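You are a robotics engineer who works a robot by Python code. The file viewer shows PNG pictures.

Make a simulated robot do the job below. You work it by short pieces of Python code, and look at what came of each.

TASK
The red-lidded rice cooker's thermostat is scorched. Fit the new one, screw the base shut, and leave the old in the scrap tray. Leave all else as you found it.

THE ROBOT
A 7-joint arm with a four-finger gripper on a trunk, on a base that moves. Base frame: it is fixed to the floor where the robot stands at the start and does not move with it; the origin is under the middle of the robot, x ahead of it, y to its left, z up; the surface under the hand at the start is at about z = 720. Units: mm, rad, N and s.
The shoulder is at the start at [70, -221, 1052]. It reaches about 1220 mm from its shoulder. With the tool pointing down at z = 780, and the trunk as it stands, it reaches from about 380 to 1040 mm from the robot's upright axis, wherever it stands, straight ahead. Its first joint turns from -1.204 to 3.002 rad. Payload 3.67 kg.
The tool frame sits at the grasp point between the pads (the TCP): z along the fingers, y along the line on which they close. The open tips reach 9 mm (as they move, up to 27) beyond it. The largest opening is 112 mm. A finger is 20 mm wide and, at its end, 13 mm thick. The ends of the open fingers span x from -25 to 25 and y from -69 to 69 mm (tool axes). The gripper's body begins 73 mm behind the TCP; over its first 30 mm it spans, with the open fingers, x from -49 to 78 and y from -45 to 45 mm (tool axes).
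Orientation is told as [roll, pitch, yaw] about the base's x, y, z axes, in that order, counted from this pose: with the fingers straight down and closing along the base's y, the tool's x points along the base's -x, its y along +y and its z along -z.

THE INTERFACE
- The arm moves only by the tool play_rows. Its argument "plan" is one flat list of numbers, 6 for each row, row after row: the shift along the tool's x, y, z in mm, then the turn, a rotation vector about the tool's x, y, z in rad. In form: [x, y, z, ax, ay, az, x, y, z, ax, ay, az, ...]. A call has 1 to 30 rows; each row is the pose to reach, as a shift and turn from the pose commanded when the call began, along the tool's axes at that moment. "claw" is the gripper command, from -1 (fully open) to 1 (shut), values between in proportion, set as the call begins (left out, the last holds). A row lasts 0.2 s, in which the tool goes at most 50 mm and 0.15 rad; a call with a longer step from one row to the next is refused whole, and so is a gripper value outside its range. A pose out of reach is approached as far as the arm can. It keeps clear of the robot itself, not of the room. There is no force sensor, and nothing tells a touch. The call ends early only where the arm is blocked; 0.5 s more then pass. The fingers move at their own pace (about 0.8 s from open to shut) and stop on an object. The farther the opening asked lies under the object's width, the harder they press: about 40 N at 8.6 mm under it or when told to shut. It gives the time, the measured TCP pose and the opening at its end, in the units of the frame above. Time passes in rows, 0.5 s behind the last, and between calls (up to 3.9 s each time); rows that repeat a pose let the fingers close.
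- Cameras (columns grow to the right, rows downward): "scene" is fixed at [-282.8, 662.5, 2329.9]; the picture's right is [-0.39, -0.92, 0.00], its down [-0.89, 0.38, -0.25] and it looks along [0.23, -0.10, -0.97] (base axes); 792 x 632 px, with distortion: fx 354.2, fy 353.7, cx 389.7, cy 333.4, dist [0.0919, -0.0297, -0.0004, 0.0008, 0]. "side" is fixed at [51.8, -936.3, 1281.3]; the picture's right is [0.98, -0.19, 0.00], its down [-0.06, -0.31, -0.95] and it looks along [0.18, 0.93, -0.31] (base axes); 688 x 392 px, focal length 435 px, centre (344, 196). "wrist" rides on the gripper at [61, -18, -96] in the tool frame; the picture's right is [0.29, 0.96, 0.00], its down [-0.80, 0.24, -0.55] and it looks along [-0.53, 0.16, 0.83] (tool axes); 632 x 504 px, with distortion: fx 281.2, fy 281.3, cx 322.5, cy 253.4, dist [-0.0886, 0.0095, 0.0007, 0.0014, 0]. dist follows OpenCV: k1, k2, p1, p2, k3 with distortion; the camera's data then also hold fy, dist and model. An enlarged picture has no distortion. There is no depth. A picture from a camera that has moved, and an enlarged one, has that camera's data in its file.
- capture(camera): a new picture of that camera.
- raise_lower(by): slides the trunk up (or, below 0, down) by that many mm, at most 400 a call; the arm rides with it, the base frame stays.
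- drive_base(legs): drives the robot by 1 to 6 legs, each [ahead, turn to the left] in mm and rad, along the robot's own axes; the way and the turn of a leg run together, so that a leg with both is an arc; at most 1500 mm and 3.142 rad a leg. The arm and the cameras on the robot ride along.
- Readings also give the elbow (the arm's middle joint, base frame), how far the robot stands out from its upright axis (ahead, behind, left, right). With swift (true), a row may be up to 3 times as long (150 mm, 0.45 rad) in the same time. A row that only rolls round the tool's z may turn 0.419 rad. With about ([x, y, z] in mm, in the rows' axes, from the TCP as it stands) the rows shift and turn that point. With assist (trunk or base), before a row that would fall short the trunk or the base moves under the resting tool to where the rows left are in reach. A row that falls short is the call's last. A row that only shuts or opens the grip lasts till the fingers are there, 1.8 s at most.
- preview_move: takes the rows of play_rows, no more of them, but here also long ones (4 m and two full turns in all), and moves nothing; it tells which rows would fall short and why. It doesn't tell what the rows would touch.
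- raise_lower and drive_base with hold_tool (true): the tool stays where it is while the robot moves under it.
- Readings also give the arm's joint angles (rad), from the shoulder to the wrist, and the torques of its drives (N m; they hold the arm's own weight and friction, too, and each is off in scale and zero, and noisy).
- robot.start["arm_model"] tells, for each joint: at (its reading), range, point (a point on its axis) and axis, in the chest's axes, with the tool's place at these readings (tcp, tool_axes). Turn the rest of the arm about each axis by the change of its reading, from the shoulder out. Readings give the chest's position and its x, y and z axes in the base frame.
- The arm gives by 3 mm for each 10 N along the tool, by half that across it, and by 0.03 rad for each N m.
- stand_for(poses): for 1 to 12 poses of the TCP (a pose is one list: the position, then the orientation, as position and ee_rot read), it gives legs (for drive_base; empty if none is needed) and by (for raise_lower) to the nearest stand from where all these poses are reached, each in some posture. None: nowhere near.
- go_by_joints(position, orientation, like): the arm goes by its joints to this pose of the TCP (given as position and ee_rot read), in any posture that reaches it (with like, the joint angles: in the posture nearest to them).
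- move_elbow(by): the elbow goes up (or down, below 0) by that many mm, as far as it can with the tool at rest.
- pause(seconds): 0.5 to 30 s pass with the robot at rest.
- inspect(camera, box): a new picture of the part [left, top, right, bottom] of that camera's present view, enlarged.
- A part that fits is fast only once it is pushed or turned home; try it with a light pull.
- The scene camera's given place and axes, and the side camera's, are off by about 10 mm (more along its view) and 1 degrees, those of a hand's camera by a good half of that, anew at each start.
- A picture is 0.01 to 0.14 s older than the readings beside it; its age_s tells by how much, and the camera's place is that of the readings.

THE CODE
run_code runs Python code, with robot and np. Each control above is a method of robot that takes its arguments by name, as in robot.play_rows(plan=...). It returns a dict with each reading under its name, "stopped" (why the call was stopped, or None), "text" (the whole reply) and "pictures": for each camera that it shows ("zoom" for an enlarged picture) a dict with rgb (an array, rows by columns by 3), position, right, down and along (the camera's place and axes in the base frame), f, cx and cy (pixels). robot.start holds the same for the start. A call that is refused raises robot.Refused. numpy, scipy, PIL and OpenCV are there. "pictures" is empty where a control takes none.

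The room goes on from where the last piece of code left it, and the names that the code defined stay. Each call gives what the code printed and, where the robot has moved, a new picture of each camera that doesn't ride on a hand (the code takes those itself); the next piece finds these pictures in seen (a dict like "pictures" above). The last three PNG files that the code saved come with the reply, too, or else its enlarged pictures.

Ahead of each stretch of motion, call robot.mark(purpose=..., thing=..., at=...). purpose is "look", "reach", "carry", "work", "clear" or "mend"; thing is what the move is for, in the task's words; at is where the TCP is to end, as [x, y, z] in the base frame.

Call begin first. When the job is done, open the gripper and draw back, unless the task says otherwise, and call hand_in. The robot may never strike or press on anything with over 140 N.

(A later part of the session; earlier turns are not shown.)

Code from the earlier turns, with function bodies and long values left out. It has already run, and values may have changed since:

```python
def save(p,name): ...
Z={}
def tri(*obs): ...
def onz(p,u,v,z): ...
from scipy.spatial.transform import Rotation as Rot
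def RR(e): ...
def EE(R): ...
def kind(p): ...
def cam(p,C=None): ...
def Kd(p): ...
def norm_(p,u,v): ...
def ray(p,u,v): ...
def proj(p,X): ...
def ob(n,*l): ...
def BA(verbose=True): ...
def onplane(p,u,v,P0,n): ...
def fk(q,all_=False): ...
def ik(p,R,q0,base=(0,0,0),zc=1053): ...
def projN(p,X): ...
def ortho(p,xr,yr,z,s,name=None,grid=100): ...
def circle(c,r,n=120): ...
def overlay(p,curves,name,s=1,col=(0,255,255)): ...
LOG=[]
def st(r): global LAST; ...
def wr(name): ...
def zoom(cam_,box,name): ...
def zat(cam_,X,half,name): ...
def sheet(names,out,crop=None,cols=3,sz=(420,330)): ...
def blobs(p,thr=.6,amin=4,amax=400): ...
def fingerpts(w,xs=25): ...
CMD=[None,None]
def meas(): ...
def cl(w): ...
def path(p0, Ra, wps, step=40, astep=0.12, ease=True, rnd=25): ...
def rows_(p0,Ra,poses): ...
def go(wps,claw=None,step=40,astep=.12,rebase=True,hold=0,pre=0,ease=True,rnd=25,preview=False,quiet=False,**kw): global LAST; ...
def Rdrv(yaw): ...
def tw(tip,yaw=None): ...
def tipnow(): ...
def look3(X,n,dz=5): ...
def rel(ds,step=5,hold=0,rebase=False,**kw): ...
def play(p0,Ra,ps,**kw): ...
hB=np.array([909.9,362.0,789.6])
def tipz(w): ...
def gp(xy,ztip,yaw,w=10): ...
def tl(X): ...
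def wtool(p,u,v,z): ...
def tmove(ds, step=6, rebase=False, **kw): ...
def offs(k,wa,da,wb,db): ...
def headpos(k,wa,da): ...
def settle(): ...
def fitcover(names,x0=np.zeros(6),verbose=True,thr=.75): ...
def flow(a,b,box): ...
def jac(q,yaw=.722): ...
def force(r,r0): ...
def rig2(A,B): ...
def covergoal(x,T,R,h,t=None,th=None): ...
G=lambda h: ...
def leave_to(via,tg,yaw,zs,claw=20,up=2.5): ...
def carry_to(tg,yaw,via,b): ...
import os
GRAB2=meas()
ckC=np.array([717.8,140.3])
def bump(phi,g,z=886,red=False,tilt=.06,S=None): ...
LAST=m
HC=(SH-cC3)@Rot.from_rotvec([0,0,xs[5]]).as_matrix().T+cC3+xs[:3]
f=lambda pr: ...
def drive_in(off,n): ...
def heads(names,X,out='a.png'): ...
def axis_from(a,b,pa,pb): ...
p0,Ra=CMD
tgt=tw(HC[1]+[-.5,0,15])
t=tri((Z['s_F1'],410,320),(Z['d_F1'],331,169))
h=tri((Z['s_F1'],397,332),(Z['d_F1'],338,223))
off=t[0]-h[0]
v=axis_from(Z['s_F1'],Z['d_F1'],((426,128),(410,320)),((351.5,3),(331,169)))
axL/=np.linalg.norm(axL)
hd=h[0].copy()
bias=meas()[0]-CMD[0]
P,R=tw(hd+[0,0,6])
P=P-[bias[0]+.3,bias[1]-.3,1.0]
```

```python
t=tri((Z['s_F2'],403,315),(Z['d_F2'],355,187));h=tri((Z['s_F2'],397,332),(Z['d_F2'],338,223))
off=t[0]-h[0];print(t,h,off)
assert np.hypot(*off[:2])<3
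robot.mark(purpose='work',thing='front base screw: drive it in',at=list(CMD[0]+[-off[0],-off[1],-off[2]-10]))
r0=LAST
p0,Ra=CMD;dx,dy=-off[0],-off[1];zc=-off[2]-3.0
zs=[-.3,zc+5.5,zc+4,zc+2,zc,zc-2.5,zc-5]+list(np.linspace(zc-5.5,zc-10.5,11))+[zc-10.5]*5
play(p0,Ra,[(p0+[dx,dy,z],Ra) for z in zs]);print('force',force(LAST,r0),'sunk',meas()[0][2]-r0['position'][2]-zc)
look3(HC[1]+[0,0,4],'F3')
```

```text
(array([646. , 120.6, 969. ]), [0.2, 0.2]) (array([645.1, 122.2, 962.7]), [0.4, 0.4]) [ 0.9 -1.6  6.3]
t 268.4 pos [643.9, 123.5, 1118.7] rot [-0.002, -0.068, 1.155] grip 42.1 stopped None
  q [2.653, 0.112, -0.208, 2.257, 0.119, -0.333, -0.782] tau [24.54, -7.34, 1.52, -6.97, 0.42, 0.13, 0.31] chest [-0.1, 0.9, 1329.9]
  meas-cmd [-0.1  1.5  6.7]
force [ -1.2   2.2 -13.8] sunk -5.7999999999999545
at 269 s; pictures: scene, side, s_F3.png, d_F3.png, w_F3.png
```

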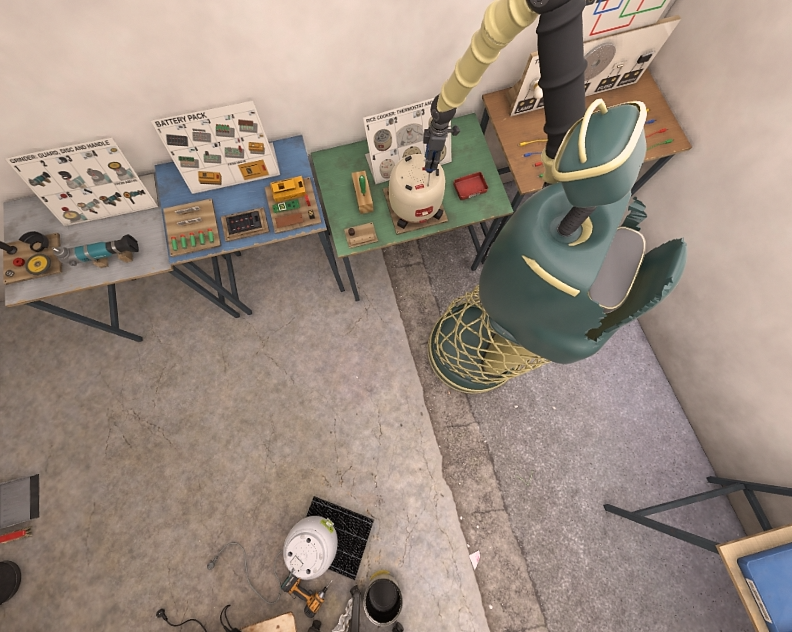

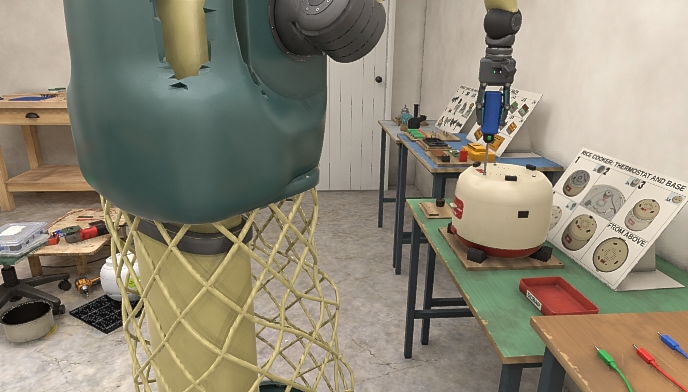

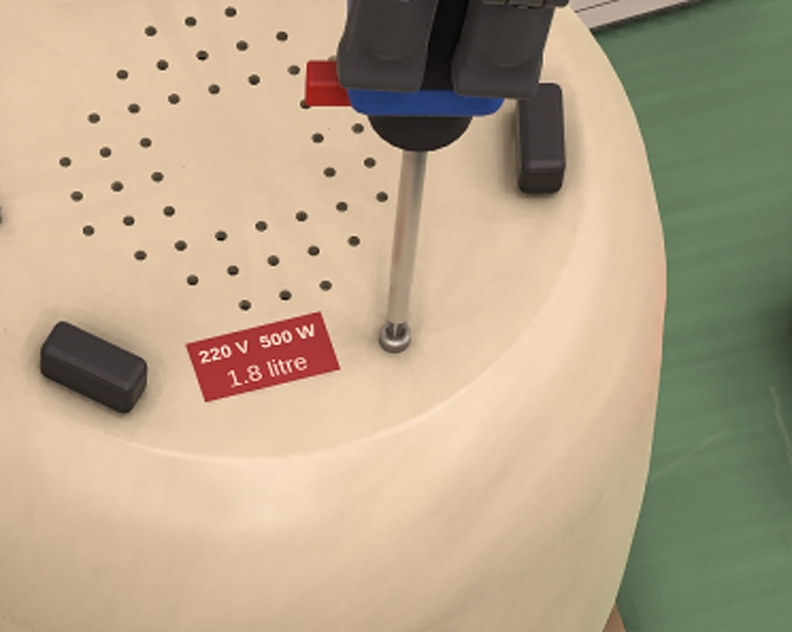

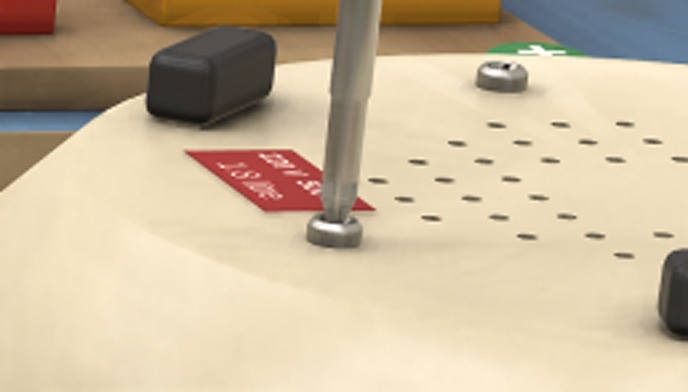

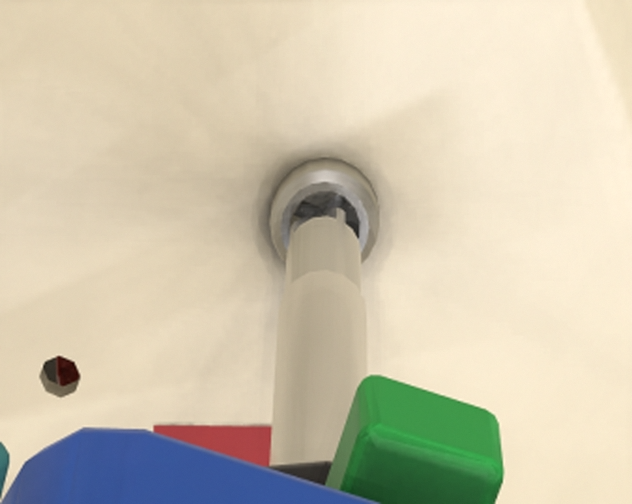

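```python
zat('wrist',HC[1]+[0,0,9],22,'w_F4')
r=robot.pause(seconds=0.7);st(r)
zat('wrist',HC[1]+[0,0,9],22,'w_F5')
heads(['w_F3','w_F4','w_F5'],HC[1]+[0,0,4])
```

```text
t 269.9 pos [644.4, 123.8, 1118.9] rot [-0.002, -0.069, 1.162] grip 42.1 stopped None
  q [2.656, 0.117, -0.208, 2.258, 0.115, -0.332, -0.787] tau [30.76, -9.35, 0.54, -9.68, -0.05, 0.16, -0.01] chest [0.6, -0.7, 1331.8]
at 270 s; pictures: scene, side, a.png
```

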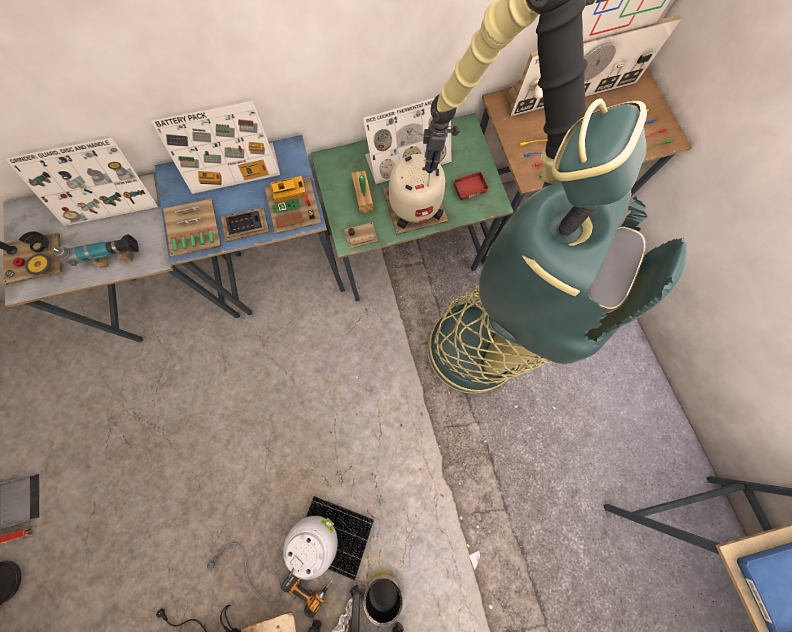

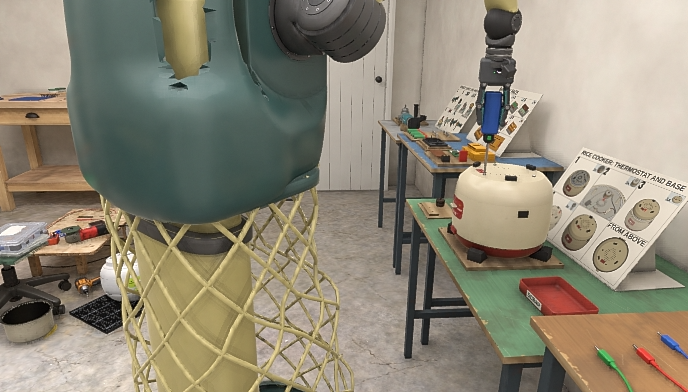

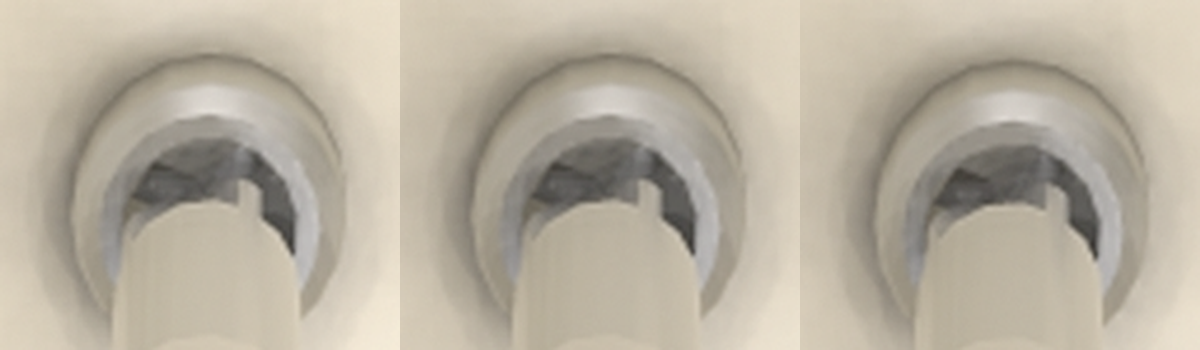

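```python
print(force(LAST,r0));
T,R=meas()
zat('side',T+[0,0,-30],60,'d_g');zat('scene',T+[0,0,-30],30,'s_g');zat('side',HC[1]+[0,0,9],6,'d_F6')
```

```text
[-0.4 -1.3  0. ]
at 270 s; pictures: d_g.png, s_g.png, d_F6.png
```

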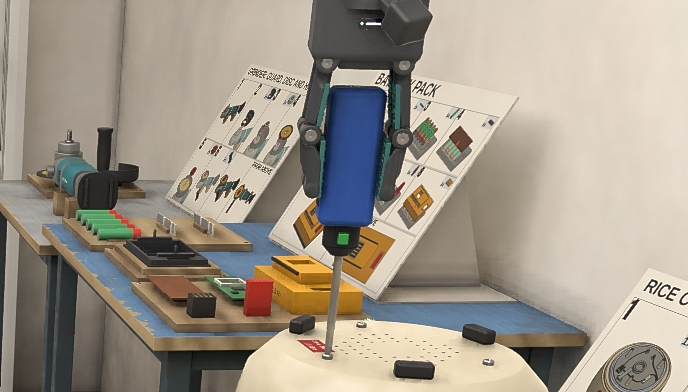

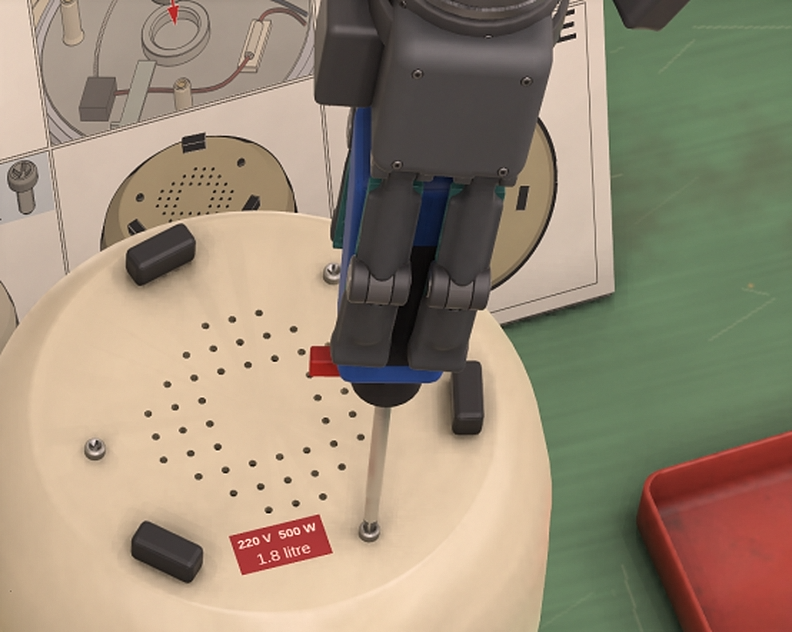

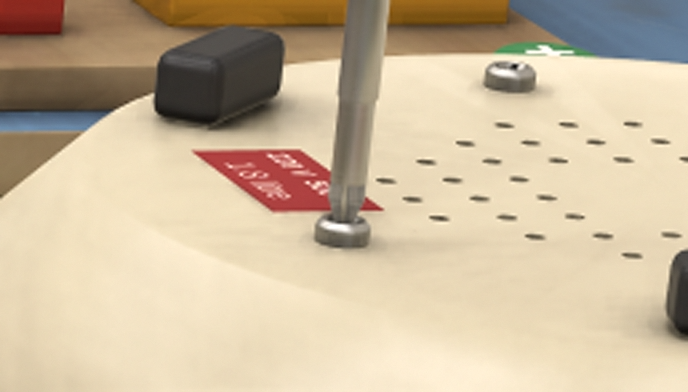

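```python
r=robot.pause(seconds=0.5);st(r);print(force(r,r0),meas()[0]-CMD[0])
zat('wrist',HC[1]+[0,0,9],22,'w_F6')
r=robot.pause(seconds=0.5);st(r);print(force(r,r0),meas()[0]-CMD[0])
zat('wrist',HC[1]+[0,0,9],22,'w_F7')
heads(['w_F5','w_F6','w_F7'],HC[1]+[0,0,4])
os.remove('d_g.png');os.remove('s_g.png');os.remove('d_F6.png')
```

```text
t 270.4 pos [644.4, 123.8, 1118.9] rot [-0.002, -0.069, 1.162] grip 42.1 stopped None
  q [2.656, 0.117, -0.208, 2.258, 0.115, -0.332, -0.787] tau [30.77, -9.58, 0.79, -9.09, -0.04, 0.33, 0.0] chest [0.5, -0.7, 1331.8]
[-0.1 -0.8 -1.3] [0.42402618 1.80924383 6.94635957]
t 270.9 pos [644.4, 123.8, 1118.9] rot [-0.002, -0.069, 1.162] grip 42.1 stopped None
  q [2.656, 0.117, -0.208, 2.258, 0.115, -0.332, -0.787] tau [30.71, -10.29, 0.57, -9.64, -0.1, 0.34, -0.05] chest [0.5, -0.7, 1331.8]
[ 0.2 -1.2 -0.6] [0.42402618 1.80924383 6.94635957]
at 271 s; pictures: scene, side, a.png
```

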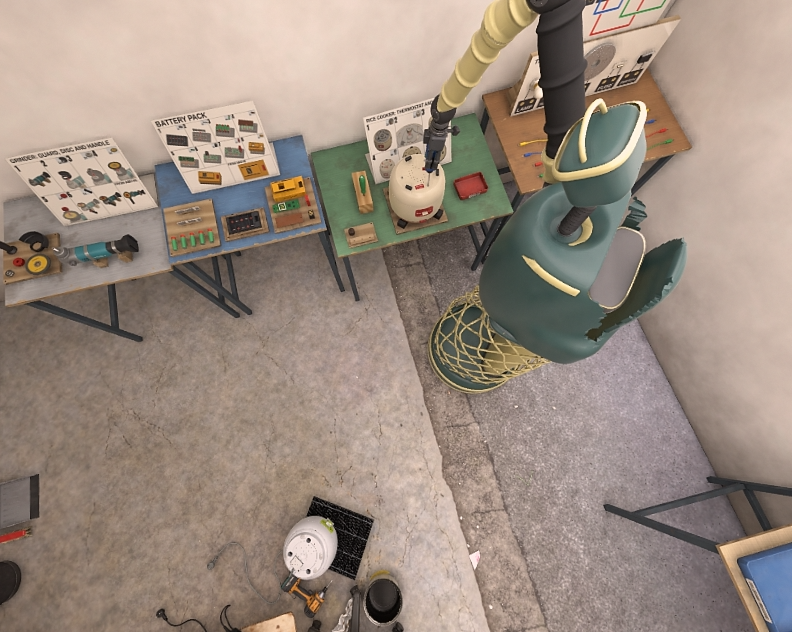

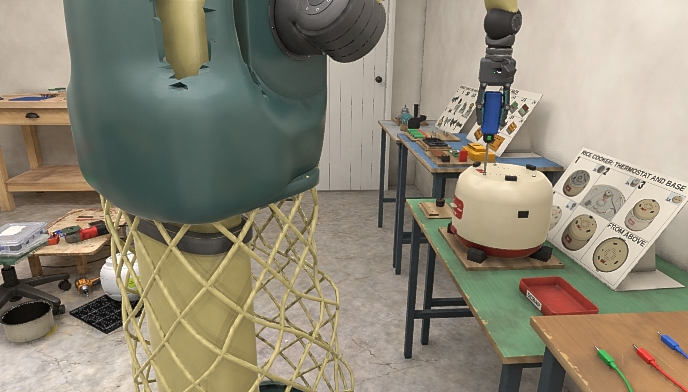

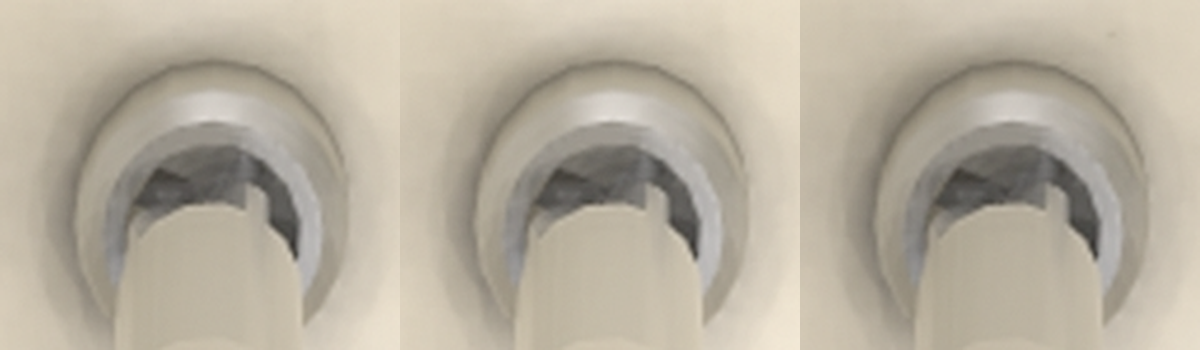

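```python
T,R=meas();CMD[:]=[T-[0,0,1.5],R];p0,Ra=CMD;rF=LAST
robot.mark(purpose='work',thing='front base screw: tighten',at=list(p0-[0,0,5]))
play(p0,Ra,[(p0+[0,0,z],Ra) for z in [-2,-4,-5]+[-5]*7]);print(force(LAST,rF))
zat('wrist',HC[1]+[0,0,9],22,'w_F8');r=robot.capture(camera='side');print(r.get('time_s'),r.get('joint torques'),r.get('position'))
zat('wrist',HC[1]+[0,0,9],22,'w_F9')
heads(['w_F7','w_F8','w_F9'],HC[1]+[0,0,4])
```

```text
t 272.9 pos [644.7, 124.0, 1117.8] rot [-0.01, -0.074, 1.165] grip 42.1 stopped None
  q [2.655, 0.115, -0.206, 2.258, 0.113, -0.323, -0.787] tau [25.04, -7.72, 0.57, -5.84, 0.1, -0.37, 0.03] chest [0.6, -0.3, 1332.9]
  meas-cmd [0.3 0.2 5.4]
[ -2.6  -0.1 -10.7]
None None None
at 274 s; pictures: scene, side, a.png
```

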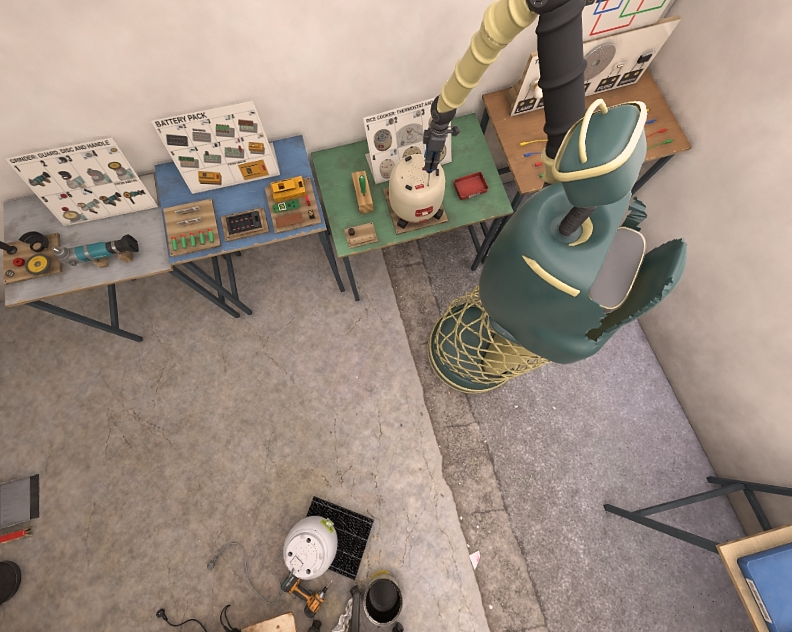

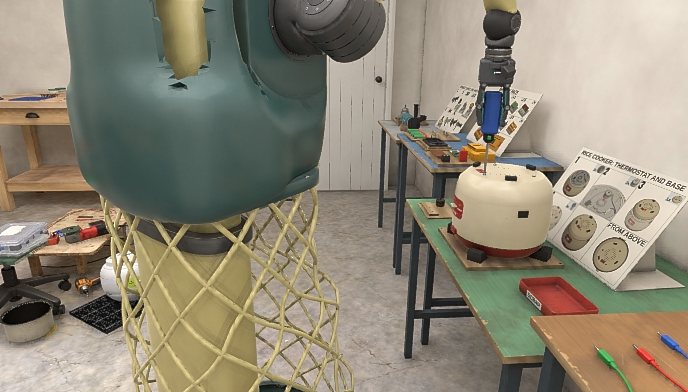

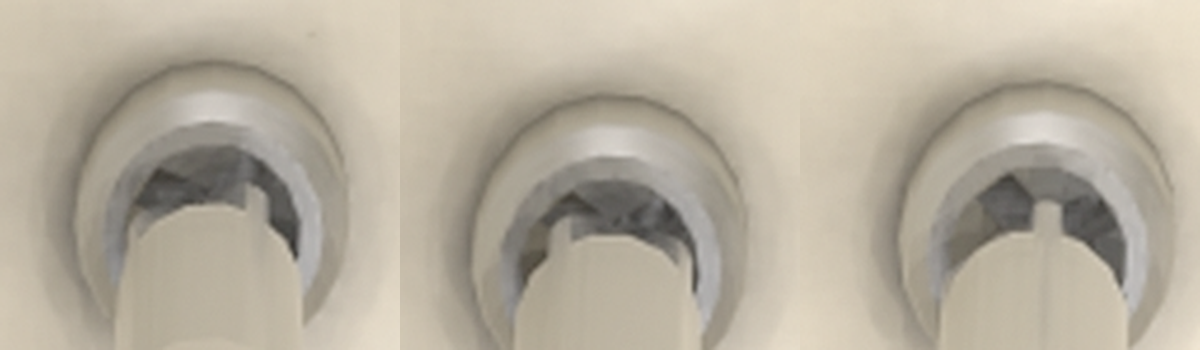

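```python
zat('wrist',HC[1]+[0,0,9],22,'w_F10')
r=robot.pause(seconds=0.5);st(r);print(force(r,rF),meas()[0]-CMD[0])
zat('wrist',HC[1]+[0,0,9],22,'w_F11')
zat('wrist',HC[1]+[0,0,9],22,'w_F12')
heads(['w_F9','w_F10','w_F11','w_F12'],HC[1]+[0,0,4])
```

```text
t 277.5 pos [645.2, 124.6, 1117.2] rot [-0.012, -0.079, 1.166] grip 42.1 stopped None
  q [2.651, 0.117, -0.204, 2.262, 0.113, -0.311, -0.789] tau [27.33, -8.75, 0.68, -5.41, -0.18, -1.03, -0.06] chest [0.9, -0.3, 1332.9]
[-5.  -2.7 -4. ] [0.8 0.8 4.8]
at 279 s; pictures: scene, side, a.png
```

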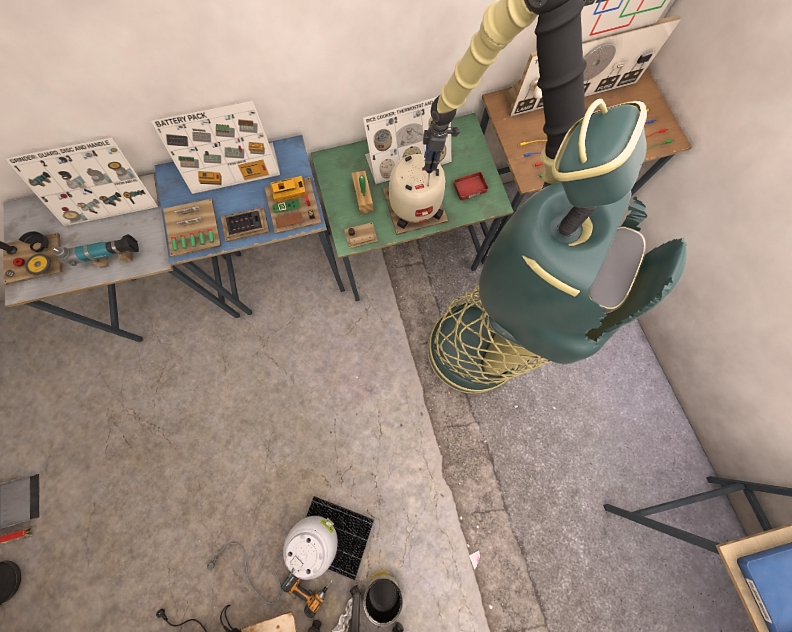

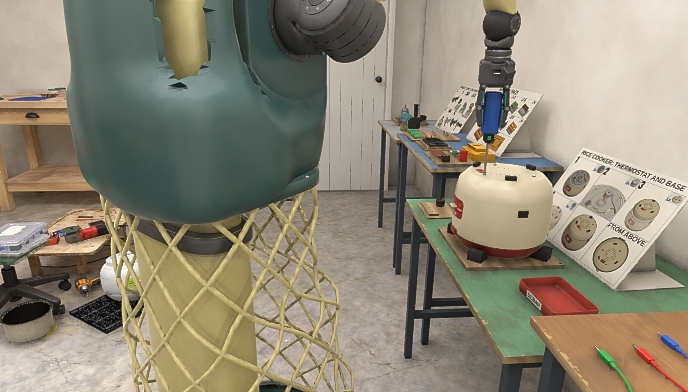

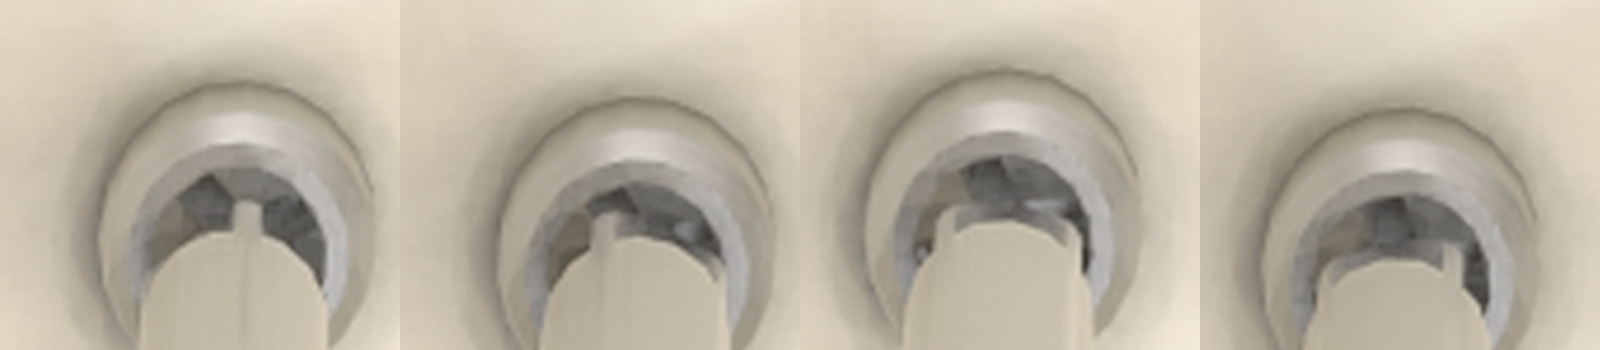

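```python
p0,Ra=CMD
axL=np.array([.085,0,1.]);axL/=np.linalg.norm(axL);tipL=np.array([13,0,162.])
def bump2(phi,g,z=890,tilt=.09):
    u=np.array([np.cos(phi),np.sin(phi),0]);R=Rdrv(phi+np.pi)
    R=Rot.from_rotvec(np.cross([0,0,1.],u)*tilt).as_matrix()@R
    ex=np.cross([0,1.,0],axL);S=tipL-axL*104.8-ex*29.5
    return (np.r_[ckC,z]+u*(130.3+g)-R@S,R)
PH=-2.1
A=bump2(PH,30);Bq=bump2(PH,18)
print(A[0],Bq[0],Bq[0]+Bq[1]@tipL)
robot.mark(purpose='reach',thing="driver's direction slide: set it back",at=list(Bq[0]))
hi=np.r_[A[0][:2],p0[2]+38]
go([(p0+[0,0,20],Ra),(p0+[0,0,42],Ra),(hi,A[1]),(A[0]+[0,0,60],A[1]),Bq],rebase=False,step=34,rnd=14)
settle()
T,R=meas()
zat('side',T+[0,0,-60],45,'d_g');zat('scene',T+[0,0,-60],26,'s_g');wr('w_g')
```

```text
[619.03853849 -28.56694354 944.76856675] [625.09669174 -18.20843114 944.76856675] [632.84843243  -4.95414413 782.97476467]
t 282.2 pos [626.0, -20.6, 947.2] rot [0.0, -0.17, 1.042] grip 42.1 stopped None
  q [2.426, 0.539, -0.342, 2.372, 0.031, 0.19, -0.977] tau [29.33, -19.95, 3.15, -0.97, -0.11, 0.33, -0.07] chest [1.1, -1.0, 1334.4]
  meas-cmd [ 0.9 -2.4  2.4] [-0.0041  0.0024  0.0004]
t 282.7 pos [625.9, -20.9, 947.3] rot [0.0, -0.17, 1.042] grip 42.1 stopped None
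  q [2.426, 0.539, -0.344, 2.372, 0.031, 0.19, -0.977] tau [28.99, -20.51, 3.22, -1.62, -0.08, 0.34, 0.04] chest [1.0, -0.8, 1334.3]
  meas-cmd [ 0.8 -2.7  2.5]
at 283 s; pictures: scene, side, d_g.png, s_g.png, w_g.png
```

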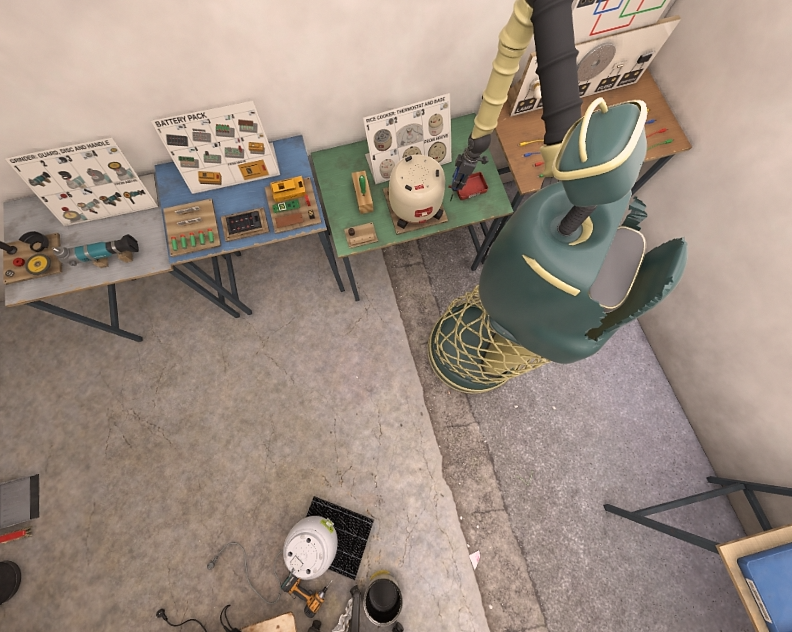

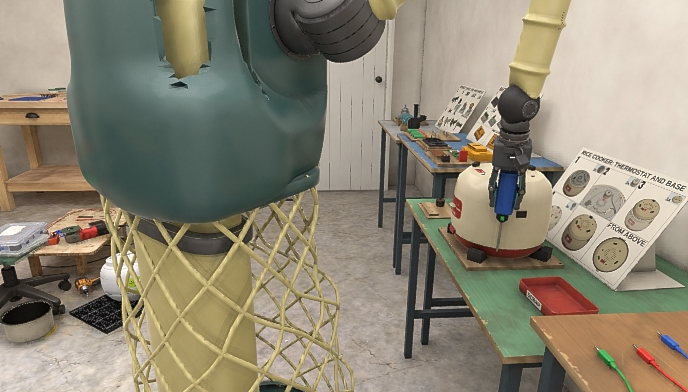

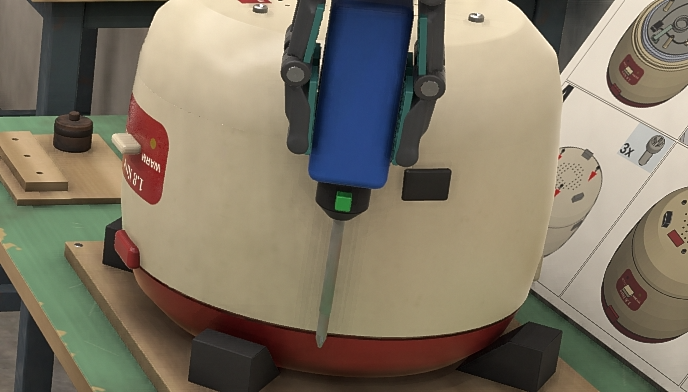

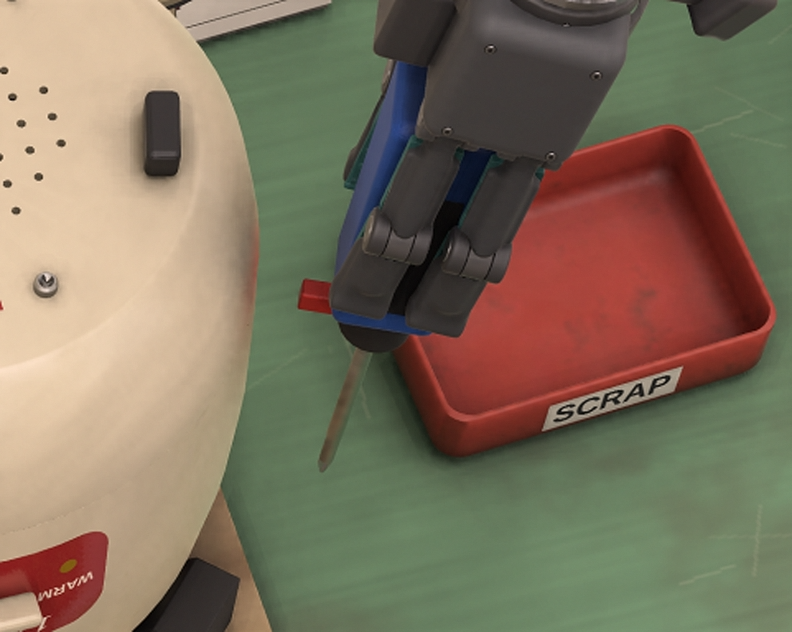

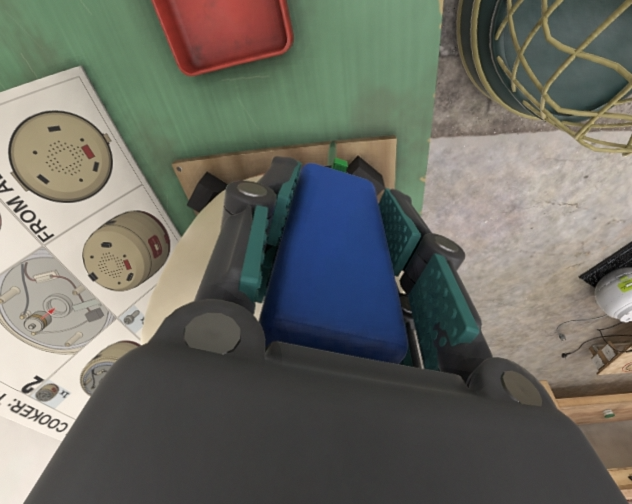

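```python
t=tri((Z['s_g'],322,471),(Z['d_g'],320,347));print(t,tl(t[0]))
v=axis_from(Z['s_g'],Z['d_g'],((362,350),(322,471)),((337,222),(320,347)));print(v,meas()[1].T@v)
u=np.array([np.cos(PH),np.sin(PH),0]);w=np.cross([0,0,1.],u)
def onplane(p,uu,vv,X0,n):
    o,d=ray(p,uu,vv);return o+d*np.dot(X0-o,n)/np.dot(d,n)
for q in [(303,281),(299,295),(299,309)]:
    for dw in (-5,0,5):
        X=onplane(Z['s_g'],*q,t[0]+w*dw,w);print(q,dw,np.round(X,1),np.hypot(*(X[:2]-ckC)).round(1),tl(X))
X=onplane(Z['d_g'],343,203,t[0]-v*104.8+u*21,u);print('green',X,tl(X))
# cooker profile from side silhouette
for q in [(561,95),(559,65),(553,47),(540,28),(525,8),(558,150),(551,215)]:
    o,d=ray(Z['d_g'],*q);c=np.r_[ckC,0];s=np.dot((c-o)[:2],d[:2])/np.dot(d[:2],d[:2]);X=o+s*d;print(q,round(X[2],1),np.hypot(*(X[:2]-ckC)).round(1))
Tm,Rm=meas()
for L in [(-25,21,20),(-25,-21,20),(-25,21,0),(-49,0,-73)]:
    X=Tm+Rm@np.array(L,float);print(L,X[2].round(1),np.hypot(*(X[:2]-ckC)).round(1))
print('tip r',np.hypot(*(t[0][:2]-ckC)))
```

```text
(array([631.2,  -8.7, 786.6]), [0.0, 0.0]) [ 14.2   1.6 160.6]
[ 0.0244088   0.04501709 -0.99868798] [0.11851565 0.00163595 0.99295084]
(303, 281) -5 [639.3  15.1 906.4] 147.7 [-30.4   6.6  46.7]
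(303, 281) 0 [643.4  12.2 900. ] 148.1 [-28.9   1.6  53. ]
(303, 281) 5 [647.6   9.4 893.5] 148.6 [-27.4  -3.4  59.3]
(299, 295) -5 [639.5  15.4 898.2] 147.4 [-29.4   6.6  54.9]
(299, 295) 0 [643.6  12.5 891.7] 147.7 [-27.9   1.6  61.2]
(299, 295) 5 [647.7   9.7 885.2] 148.3 [-26.4  -3.4  67.5]
(299, 309) -5 [638.9  14.4 890.2] 148.6 [-26.9   6.6  62.6]
(299, 309) 0 [643.   11.5 883.7] 148.9 [-25.3   1.6  68.9]
(299, 309) 5 [647.1   8.6 877.2] 149.4 [-23.8  -3.4  75.3]
green [618.96450772 -32.0857734  887.43375498] [23.1  0.3 56.8]
(561, 95) 909.0 126.3
(559, 65) 927.8 122.4
(553, 47) 938.6 117.4
(540, 28) 949.4 108.5
(525, 8) 960.7 98.3
(558, 150) 873.4 129.8
(551, 215) 830.2 132.1
(-25, 21, 20) 931.8 158.7
(-25, -21, 20) 931.8 159.2
(-25, 21, 0) 951.5 162.0
(-49, 0, -73) 1027.5 149.6
tip r 172.33850411327117
at 283 s; pictures: none, as the robot has not moved
```

```python
axL=np.array([.105,.004,1.]);axL/=np.linalg.norm(axL);tipL=np.array([14.2,1.6,160.6])
p0,Ra=CMD;r0=LAST
robot.mark(purpose='work',thing="driver's direction slide: set it back",at=list(p0-u*26.5))
play(p0,Ra,[(p0-u*s,Ra) for s in [5,11,16,19.5,22.5,25,26.5,26.5]]);print(force(LAST,r0))
T,R=meas()
zat('scene',T+[0,0,-60],14,'s_g');zat('side',T+[0,0,-60],14,'d_g');zat('wrist',T+R@np.array([25,0,57.]),40,'w_g')
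```

```text
t 284.3 pos [638.3, 2.0, 947.7] rot [0.001, -0.167, 1.042] grip 42.1 stopped None
  q [2.398, 0.496, -0.298, 2.332, 0.061, 0.155, -0.946] tau [31.56, -19.36, 5.27, -3.15, -0.21, 0.81, 0.02] chest [0.6, -1.3, 1334.3]
  meas-cmd [-0.2 -2.7  2.9]
[1.6 3.7 1.3]
at 284 s; pictures: scene, side, s_g.png, d_g.png, w_g.png
```

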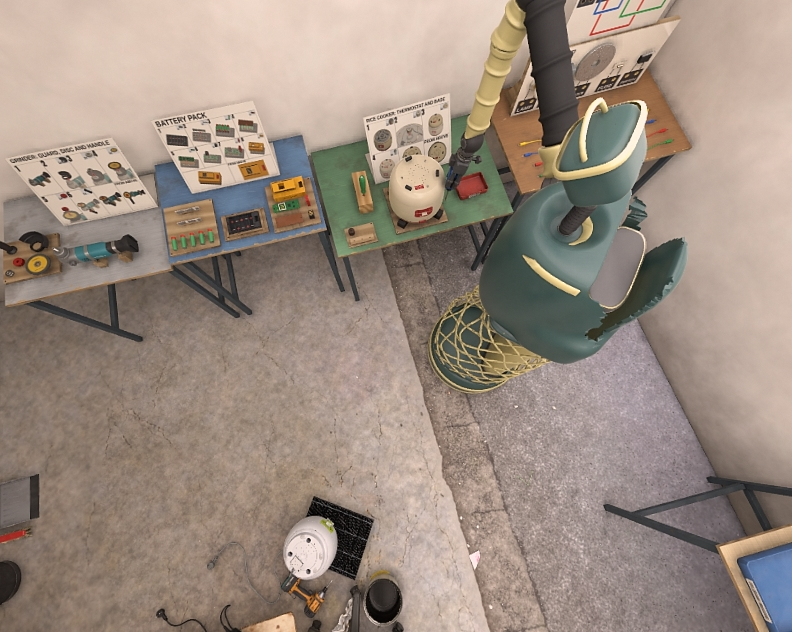

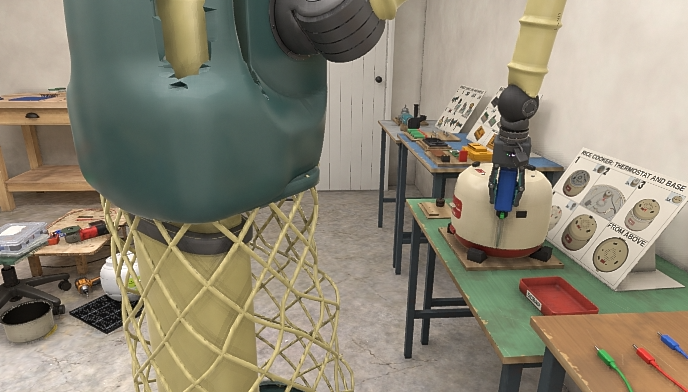

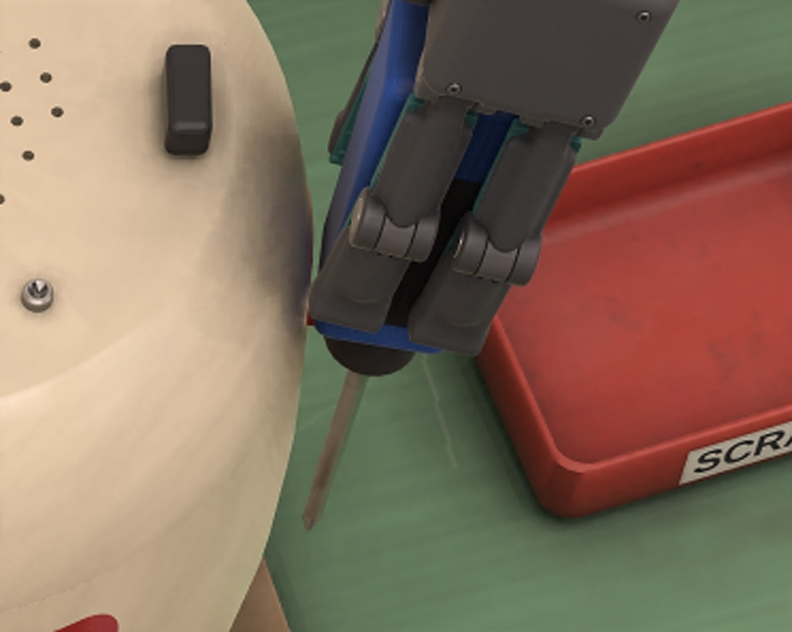

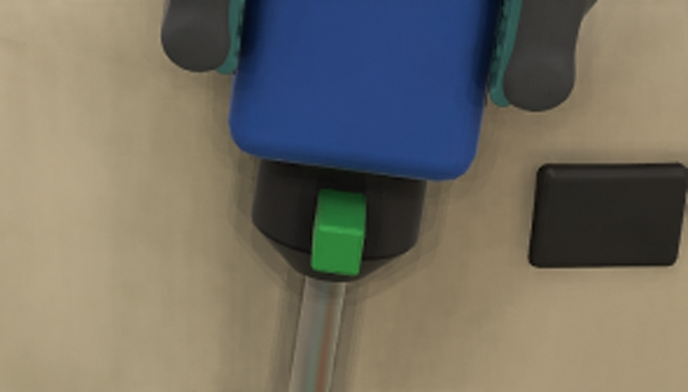

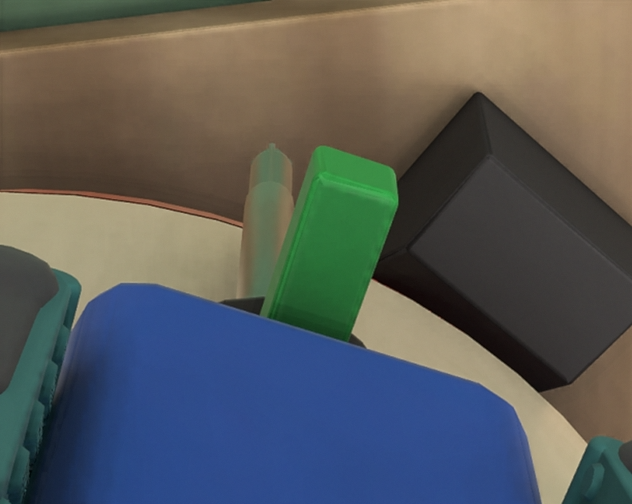

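```python
print('now',wtool(Z['w_g'],322,175,52),wtool(Z['w_g'],396,196,52),'body edge',wtool(Z['w_g'],160,285,42),wtool(Z['w_g'],480,383,42))
print('before',wtool(Z['w_F3'],372,410,54),wtool(Z['w_F3'],497,445,54),'body edge',wtool(Z['w_F3'],150,430,44))
print([k for k in Z.keys()][-70:])
```

```text
now [33.2 -2.3 52. ] [33.4  4.5 52. ] body edge [ 22.7 -13.8  42. ] [22.7 15.3 42. ]
before [-123.6   71.3   54. ] [-121.7   84.1   54. ] body edge [-132.4   51.2   44. ]
['d_66', 'w_66', 'd_67', 'w_67', 'd_68c', 'd_68', 'w_68', 'd_69', 'w_69', 'w69', 's_69c', 'd_69c', 'd_70', 'w_70', 'd_71', 'w_71', 's_71', 'w_72', 'd_72c', 'd_72', 's_73', 'w73', 'w_73', 's_74', 'w_74', 'd_74', 's_75', 'w_75', 'd_75', 's_76c', 'd_76c', 's_77', 'd_77', 'w_77', 's_78', 'd_78', 'w_78', 's_B1', 'd_B1', 'w_B1', 's_B2', 'd_B2', 'w_B2', 's_B3', 'd_B3', 'w_B3', 'w_B4', 'w_B5', 's_F1', 'd_F1', 'w_F1', 's_F2', 'd_F2', 'w_F2', 's_F3', 'd_F3', 'w_F3', 'w_F4', 'w_F5', 'd_g', 's_g', 'd_F6', 'w_F6', 'w_F7', 'w_F8', 'w_F9', 'w_F10', 'w_F11', 'w_F12', 'w_g']
at 284 s; pictures: none, as the robot has not moved
```

```python
for r in LOG:
    p=r['position']
    if p[0]>820: print(r['time_s'],p,r['ee_rot'],r['grip_width'],r['joint angles'],r['chest position'][2])
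zat('scene',[900,250,850],50,'s_p');zat('side',[900,250,850],80,'d_p')
print(hB,GRAB2)
```

```text
4.7 [908.4, 362.6, 989.5] [0.002, 0.0, 1.392] 69.8 [2.316, 0.236, 0.152, 1.175, -0.295, -1.169, -0.623] 1053.2
6.2 [909.5, 362.0, 888.1] [-0.003, 0.006, 1.408] 69.8 [2.224, 0.237, 0.141, 1.223, -0.309, -1.025, -0.628] 1053.2
7.0 [909.6, 362.5, 890.2] [0.0, 0.006, 1.407] 41.9 [2.222, 0.241, 0.143, 1.22, -0.307, -1.031, -0.63] 1053.2
10.8 [909.9, 360.6, 1158.7] [0.0, 0.006, 1.407] 41.9 [2.224, 0.248, 0.154, 1.222, -0.323, -1.033, -0.621] 1319.2
58.6 [909.6, 364.0, 961.0] [-0.001, 0.016, 1.408] 41.9 [1.97, 0.232, 0.152, 1.18, -0.335, -0.829, -0.611] 1322.7
60.4 [908.7, 363.9, 890.2] [-0.003, 0.02, 1.41] 41.9 [1.862, 0.223, 0.157, 1.117, -0.332, -0.782, -0.616] 1322.8
62.3 [898.0, 355.3, 996.6] [-0.002, 0.017, 1.407] 61.6 [2.044, 0.234, 0.134, 1.251, -0.332, -0.829, -0.606] 1322.7
214.4 [909.8, 363.2, 991.5] [0.003, -0.004, 1.411] 65.6 [2.009, 0.087, -0.091, 1.201, 0.07, -0.805, -0.857] 1331.6
214.9 [909.7, 363.5, 991.5] [0.0, -0.006, 1.412] 65.6 [2.009, 0.087, -0.091, 1.203, 0.07, -0.803, -0.857] 1331.6
216.3 [906.1, 364.2, 897.7] [0.0, -0.006, 1.412] 65.6 [1.873, 0.094, -0.07, 1.138, 0.066, -0.73, -0.853] 1331.6
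217.5 [906.3, 363.6, 896.8] [-0.002, -0.006, 1.412] 42.1 [1.873, 0.094, -0.072, 1.138, 0.066, -0.728, -0.852] 1331.6
219.0 [905.5, 363.2, 973.2] [0.0, -0.006, 1.412] 42.1 [1.993, 0.079, -0.096, 1.208, 0.086, -0.78, -0.862] 1329.5
219.5 [905.6, 363.3, 973.1] [0.0, -0.006, 1.412] 42.1 [1.993, 0.079, -0.096, 1.208, 0.084, -0.78, -0.862] 1329.5
[909.9 362.  789.6] (array([906.3, 363.6, 896.8]), array([[-0.15812695, -0.98741446,  0.00292361],
       [-0.98740056,  0.15814133,  0.0056082 ],
       [-0.00599996, -0.00199996, -0.99998   ]]))
at 284 s; pictures: s_p.png, d_p.png
```

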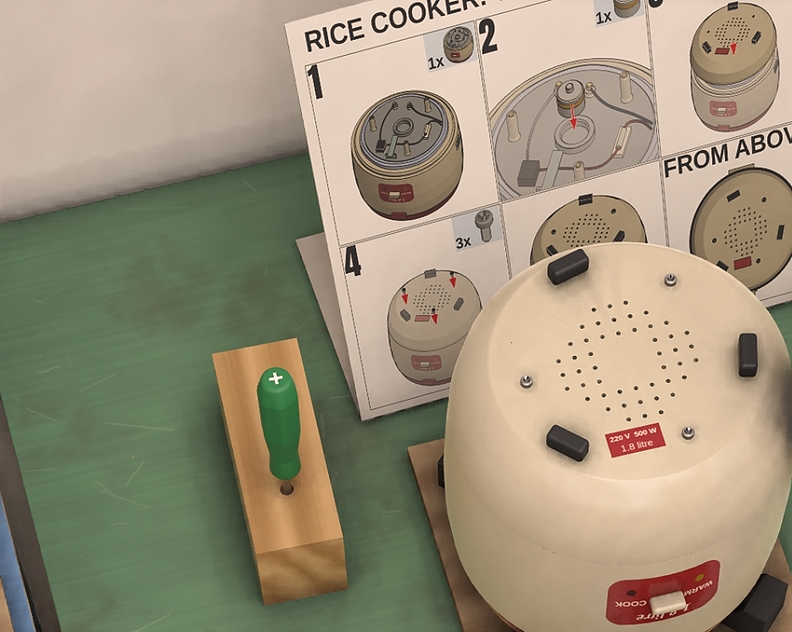

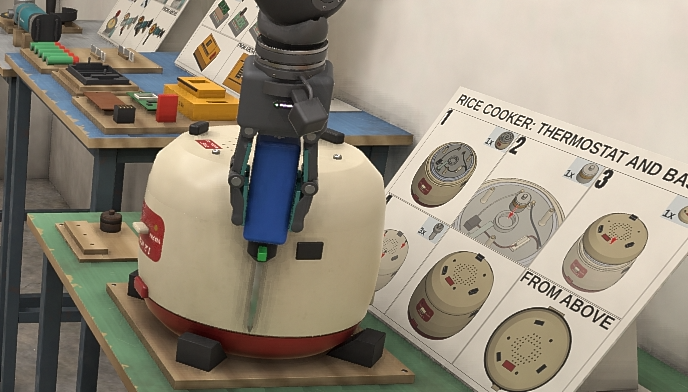

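```python
print(tri((Z['s_p'],286,23),(Z['d_p'],460,87)), onz(Z['s_p'],361,421,720))
P,R=tw(hB+[0,0,-63],1.405);print(P,P+R@np.array([61,-18,-96.]),P+R@np.array([100,-18,-96.]))
```

```text
(array([1059. ,  270. ,  984.4]), [0.6, 0.6]) [913.5 281.8 720. ]
[910.41412115 359.25972509 887.81037985] [916.13911622 286.64106098 976.99980778] [909.74568628 248.38405586 972.93463708]
at 284 s; pictures: none, as the robot has not moved
```

```python
p0,Ra=CMD
P,R=tw(hB+[0,0,9],1.405);P=P-[0,0,1.5]
robot.mark(purpose='carry',thing='power driver, back to its block',at=list(P))
Rm=Rdrv(1.1)
wps=[(p0+u*20+[0,0,5],Ra),(p0+u*28+[0,0,120],Rm),(p0+u*15+[0,0,215],Rm),(np.array([760,170,1170.]),Rdrv(1.3)),(np.array([P[0]-10,P[1]-10,1150]),R),(P+[0,0,70],R),(P,R)]
go(wps,rebase=False,step=42,rnd=30)
settle()
zat('scene',hB+[0,0,10],8,'s_h');zat('wrist',hB+[0,0,5],25,'w_h');print(tipnow())
```

```text
t 289.3 pos [913.2, 358.3, 958.4] rot [-0.006, -0.102, 1.401] grip 42.1 stopped None
  q [1.99, 0.15, -0.035, 1.239, 0.068, -0.675, -0.887] tau [54.72, -5.66, 1.31, -14.47, 0.09, 0.47, 0.0] chest [0.6, -0.8, 1331.7]
  meas-cmd [ 2.8 -1.   0.1] [-0.0027 -0.0016 -0.0044]
t 289.8 pos [913.3, 358.4, 958.4] rot [-0.006, -0.1, 1.401] grip 42.1 stopped None
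  q [1.99, 0.15, -0.037, 1.239, 0.068, -0.675, -0.887] tau [54.67, -6.11, 1.86, -14.75, 0.12, 0.4, -0.02] chest [0.7, -0.7, 1331.7]
  meas-cmd [ 2.9 -0.9  0.1]
[912.99466049 360.38500001 797.17802091]
at 290 s; pictures: scene, side, s_h.png, w_h.png
```

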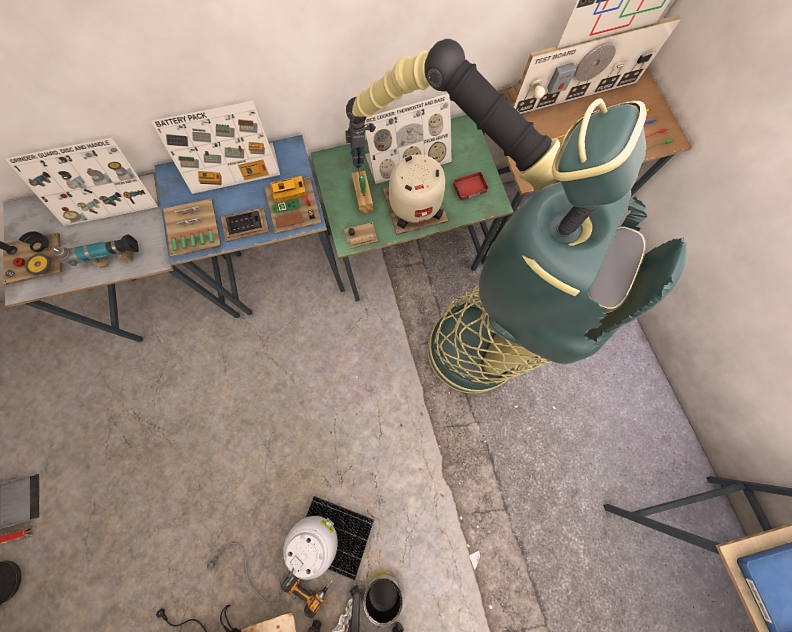

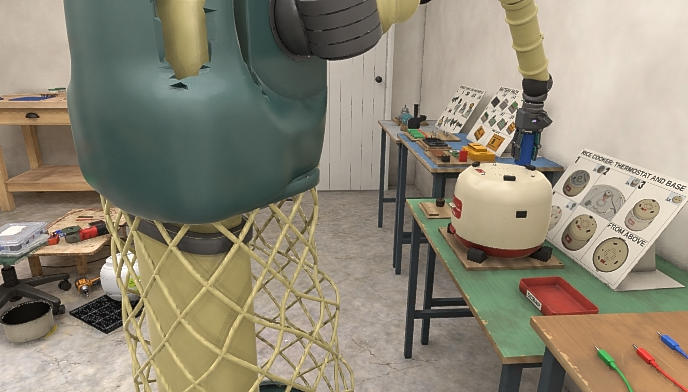

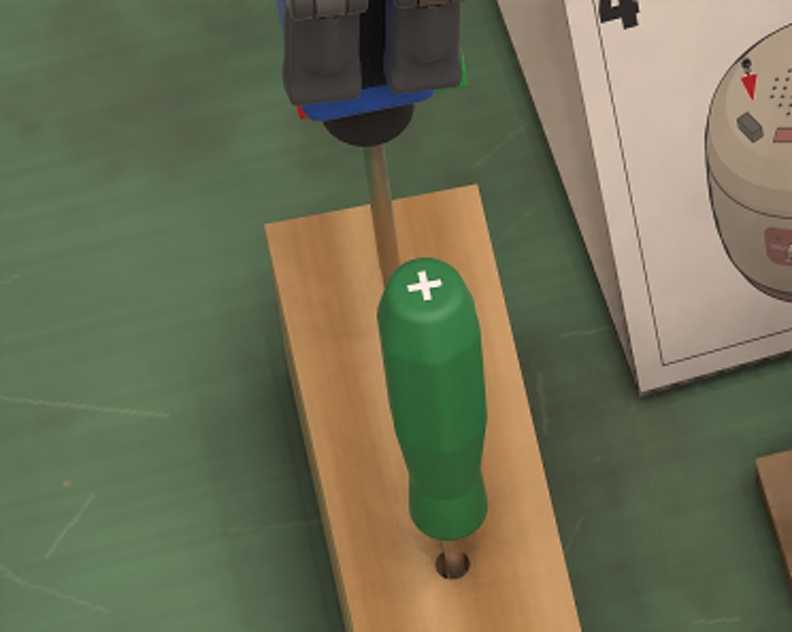

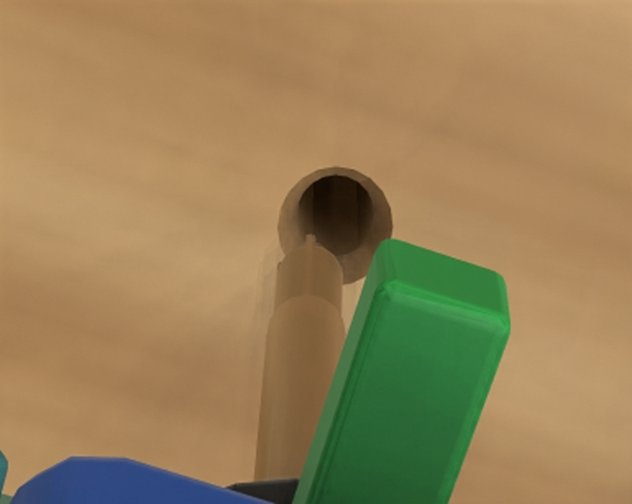

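```python
T,R=meas()
hh=onz(Z['w_h'],335.5,225,789.6);print('hole',hh,tl(hh))
for z in (150,153,156): 
    L=wtool(Z['w_h'],310,272,z);print(L,L+axL*(160.6-z))
print('tip model',tipL,tipnow(),proj(Z['w_h'],tipnow()),proj(Z['w_h'],tipnow()+[0,0,7]),proj(Z['w_h'],tipnow()+[0,0,60]))
print(proj(Z['s_h'],tipnow()+[0,0,30]),proj(Z['s_h'],tipnow()+[0,0,70]),proj(Z['s_h'],hB+[0,0,38]),proj(Z['s_h'],hB+[0,0,78]))
```

```text
hole [908.3 360.9 789.6] [ 15.2   6.4 168.1]
[ 13.9   3.6 150. ] [ 15.0069061    3.64216785 160.54196285]
[ 13.3   3.9 153. ] [ 14.09363079   3.93023355 160.55838846]
[ 12.8   4.2 156. ] [ 13.28035548   4.21829926 160.57481407]
tip model [ 14.2   1.6 160.6] [912.99466049 360.38500001 797.17802091] [286.7 237. ] [285.7 260.6] [277.2 479.8]
[389.  251.2] [376.7 162.1] [387.5 259.7] [375.2 170.8]
at 290 s; pictures: none, as the robot has not moved
```

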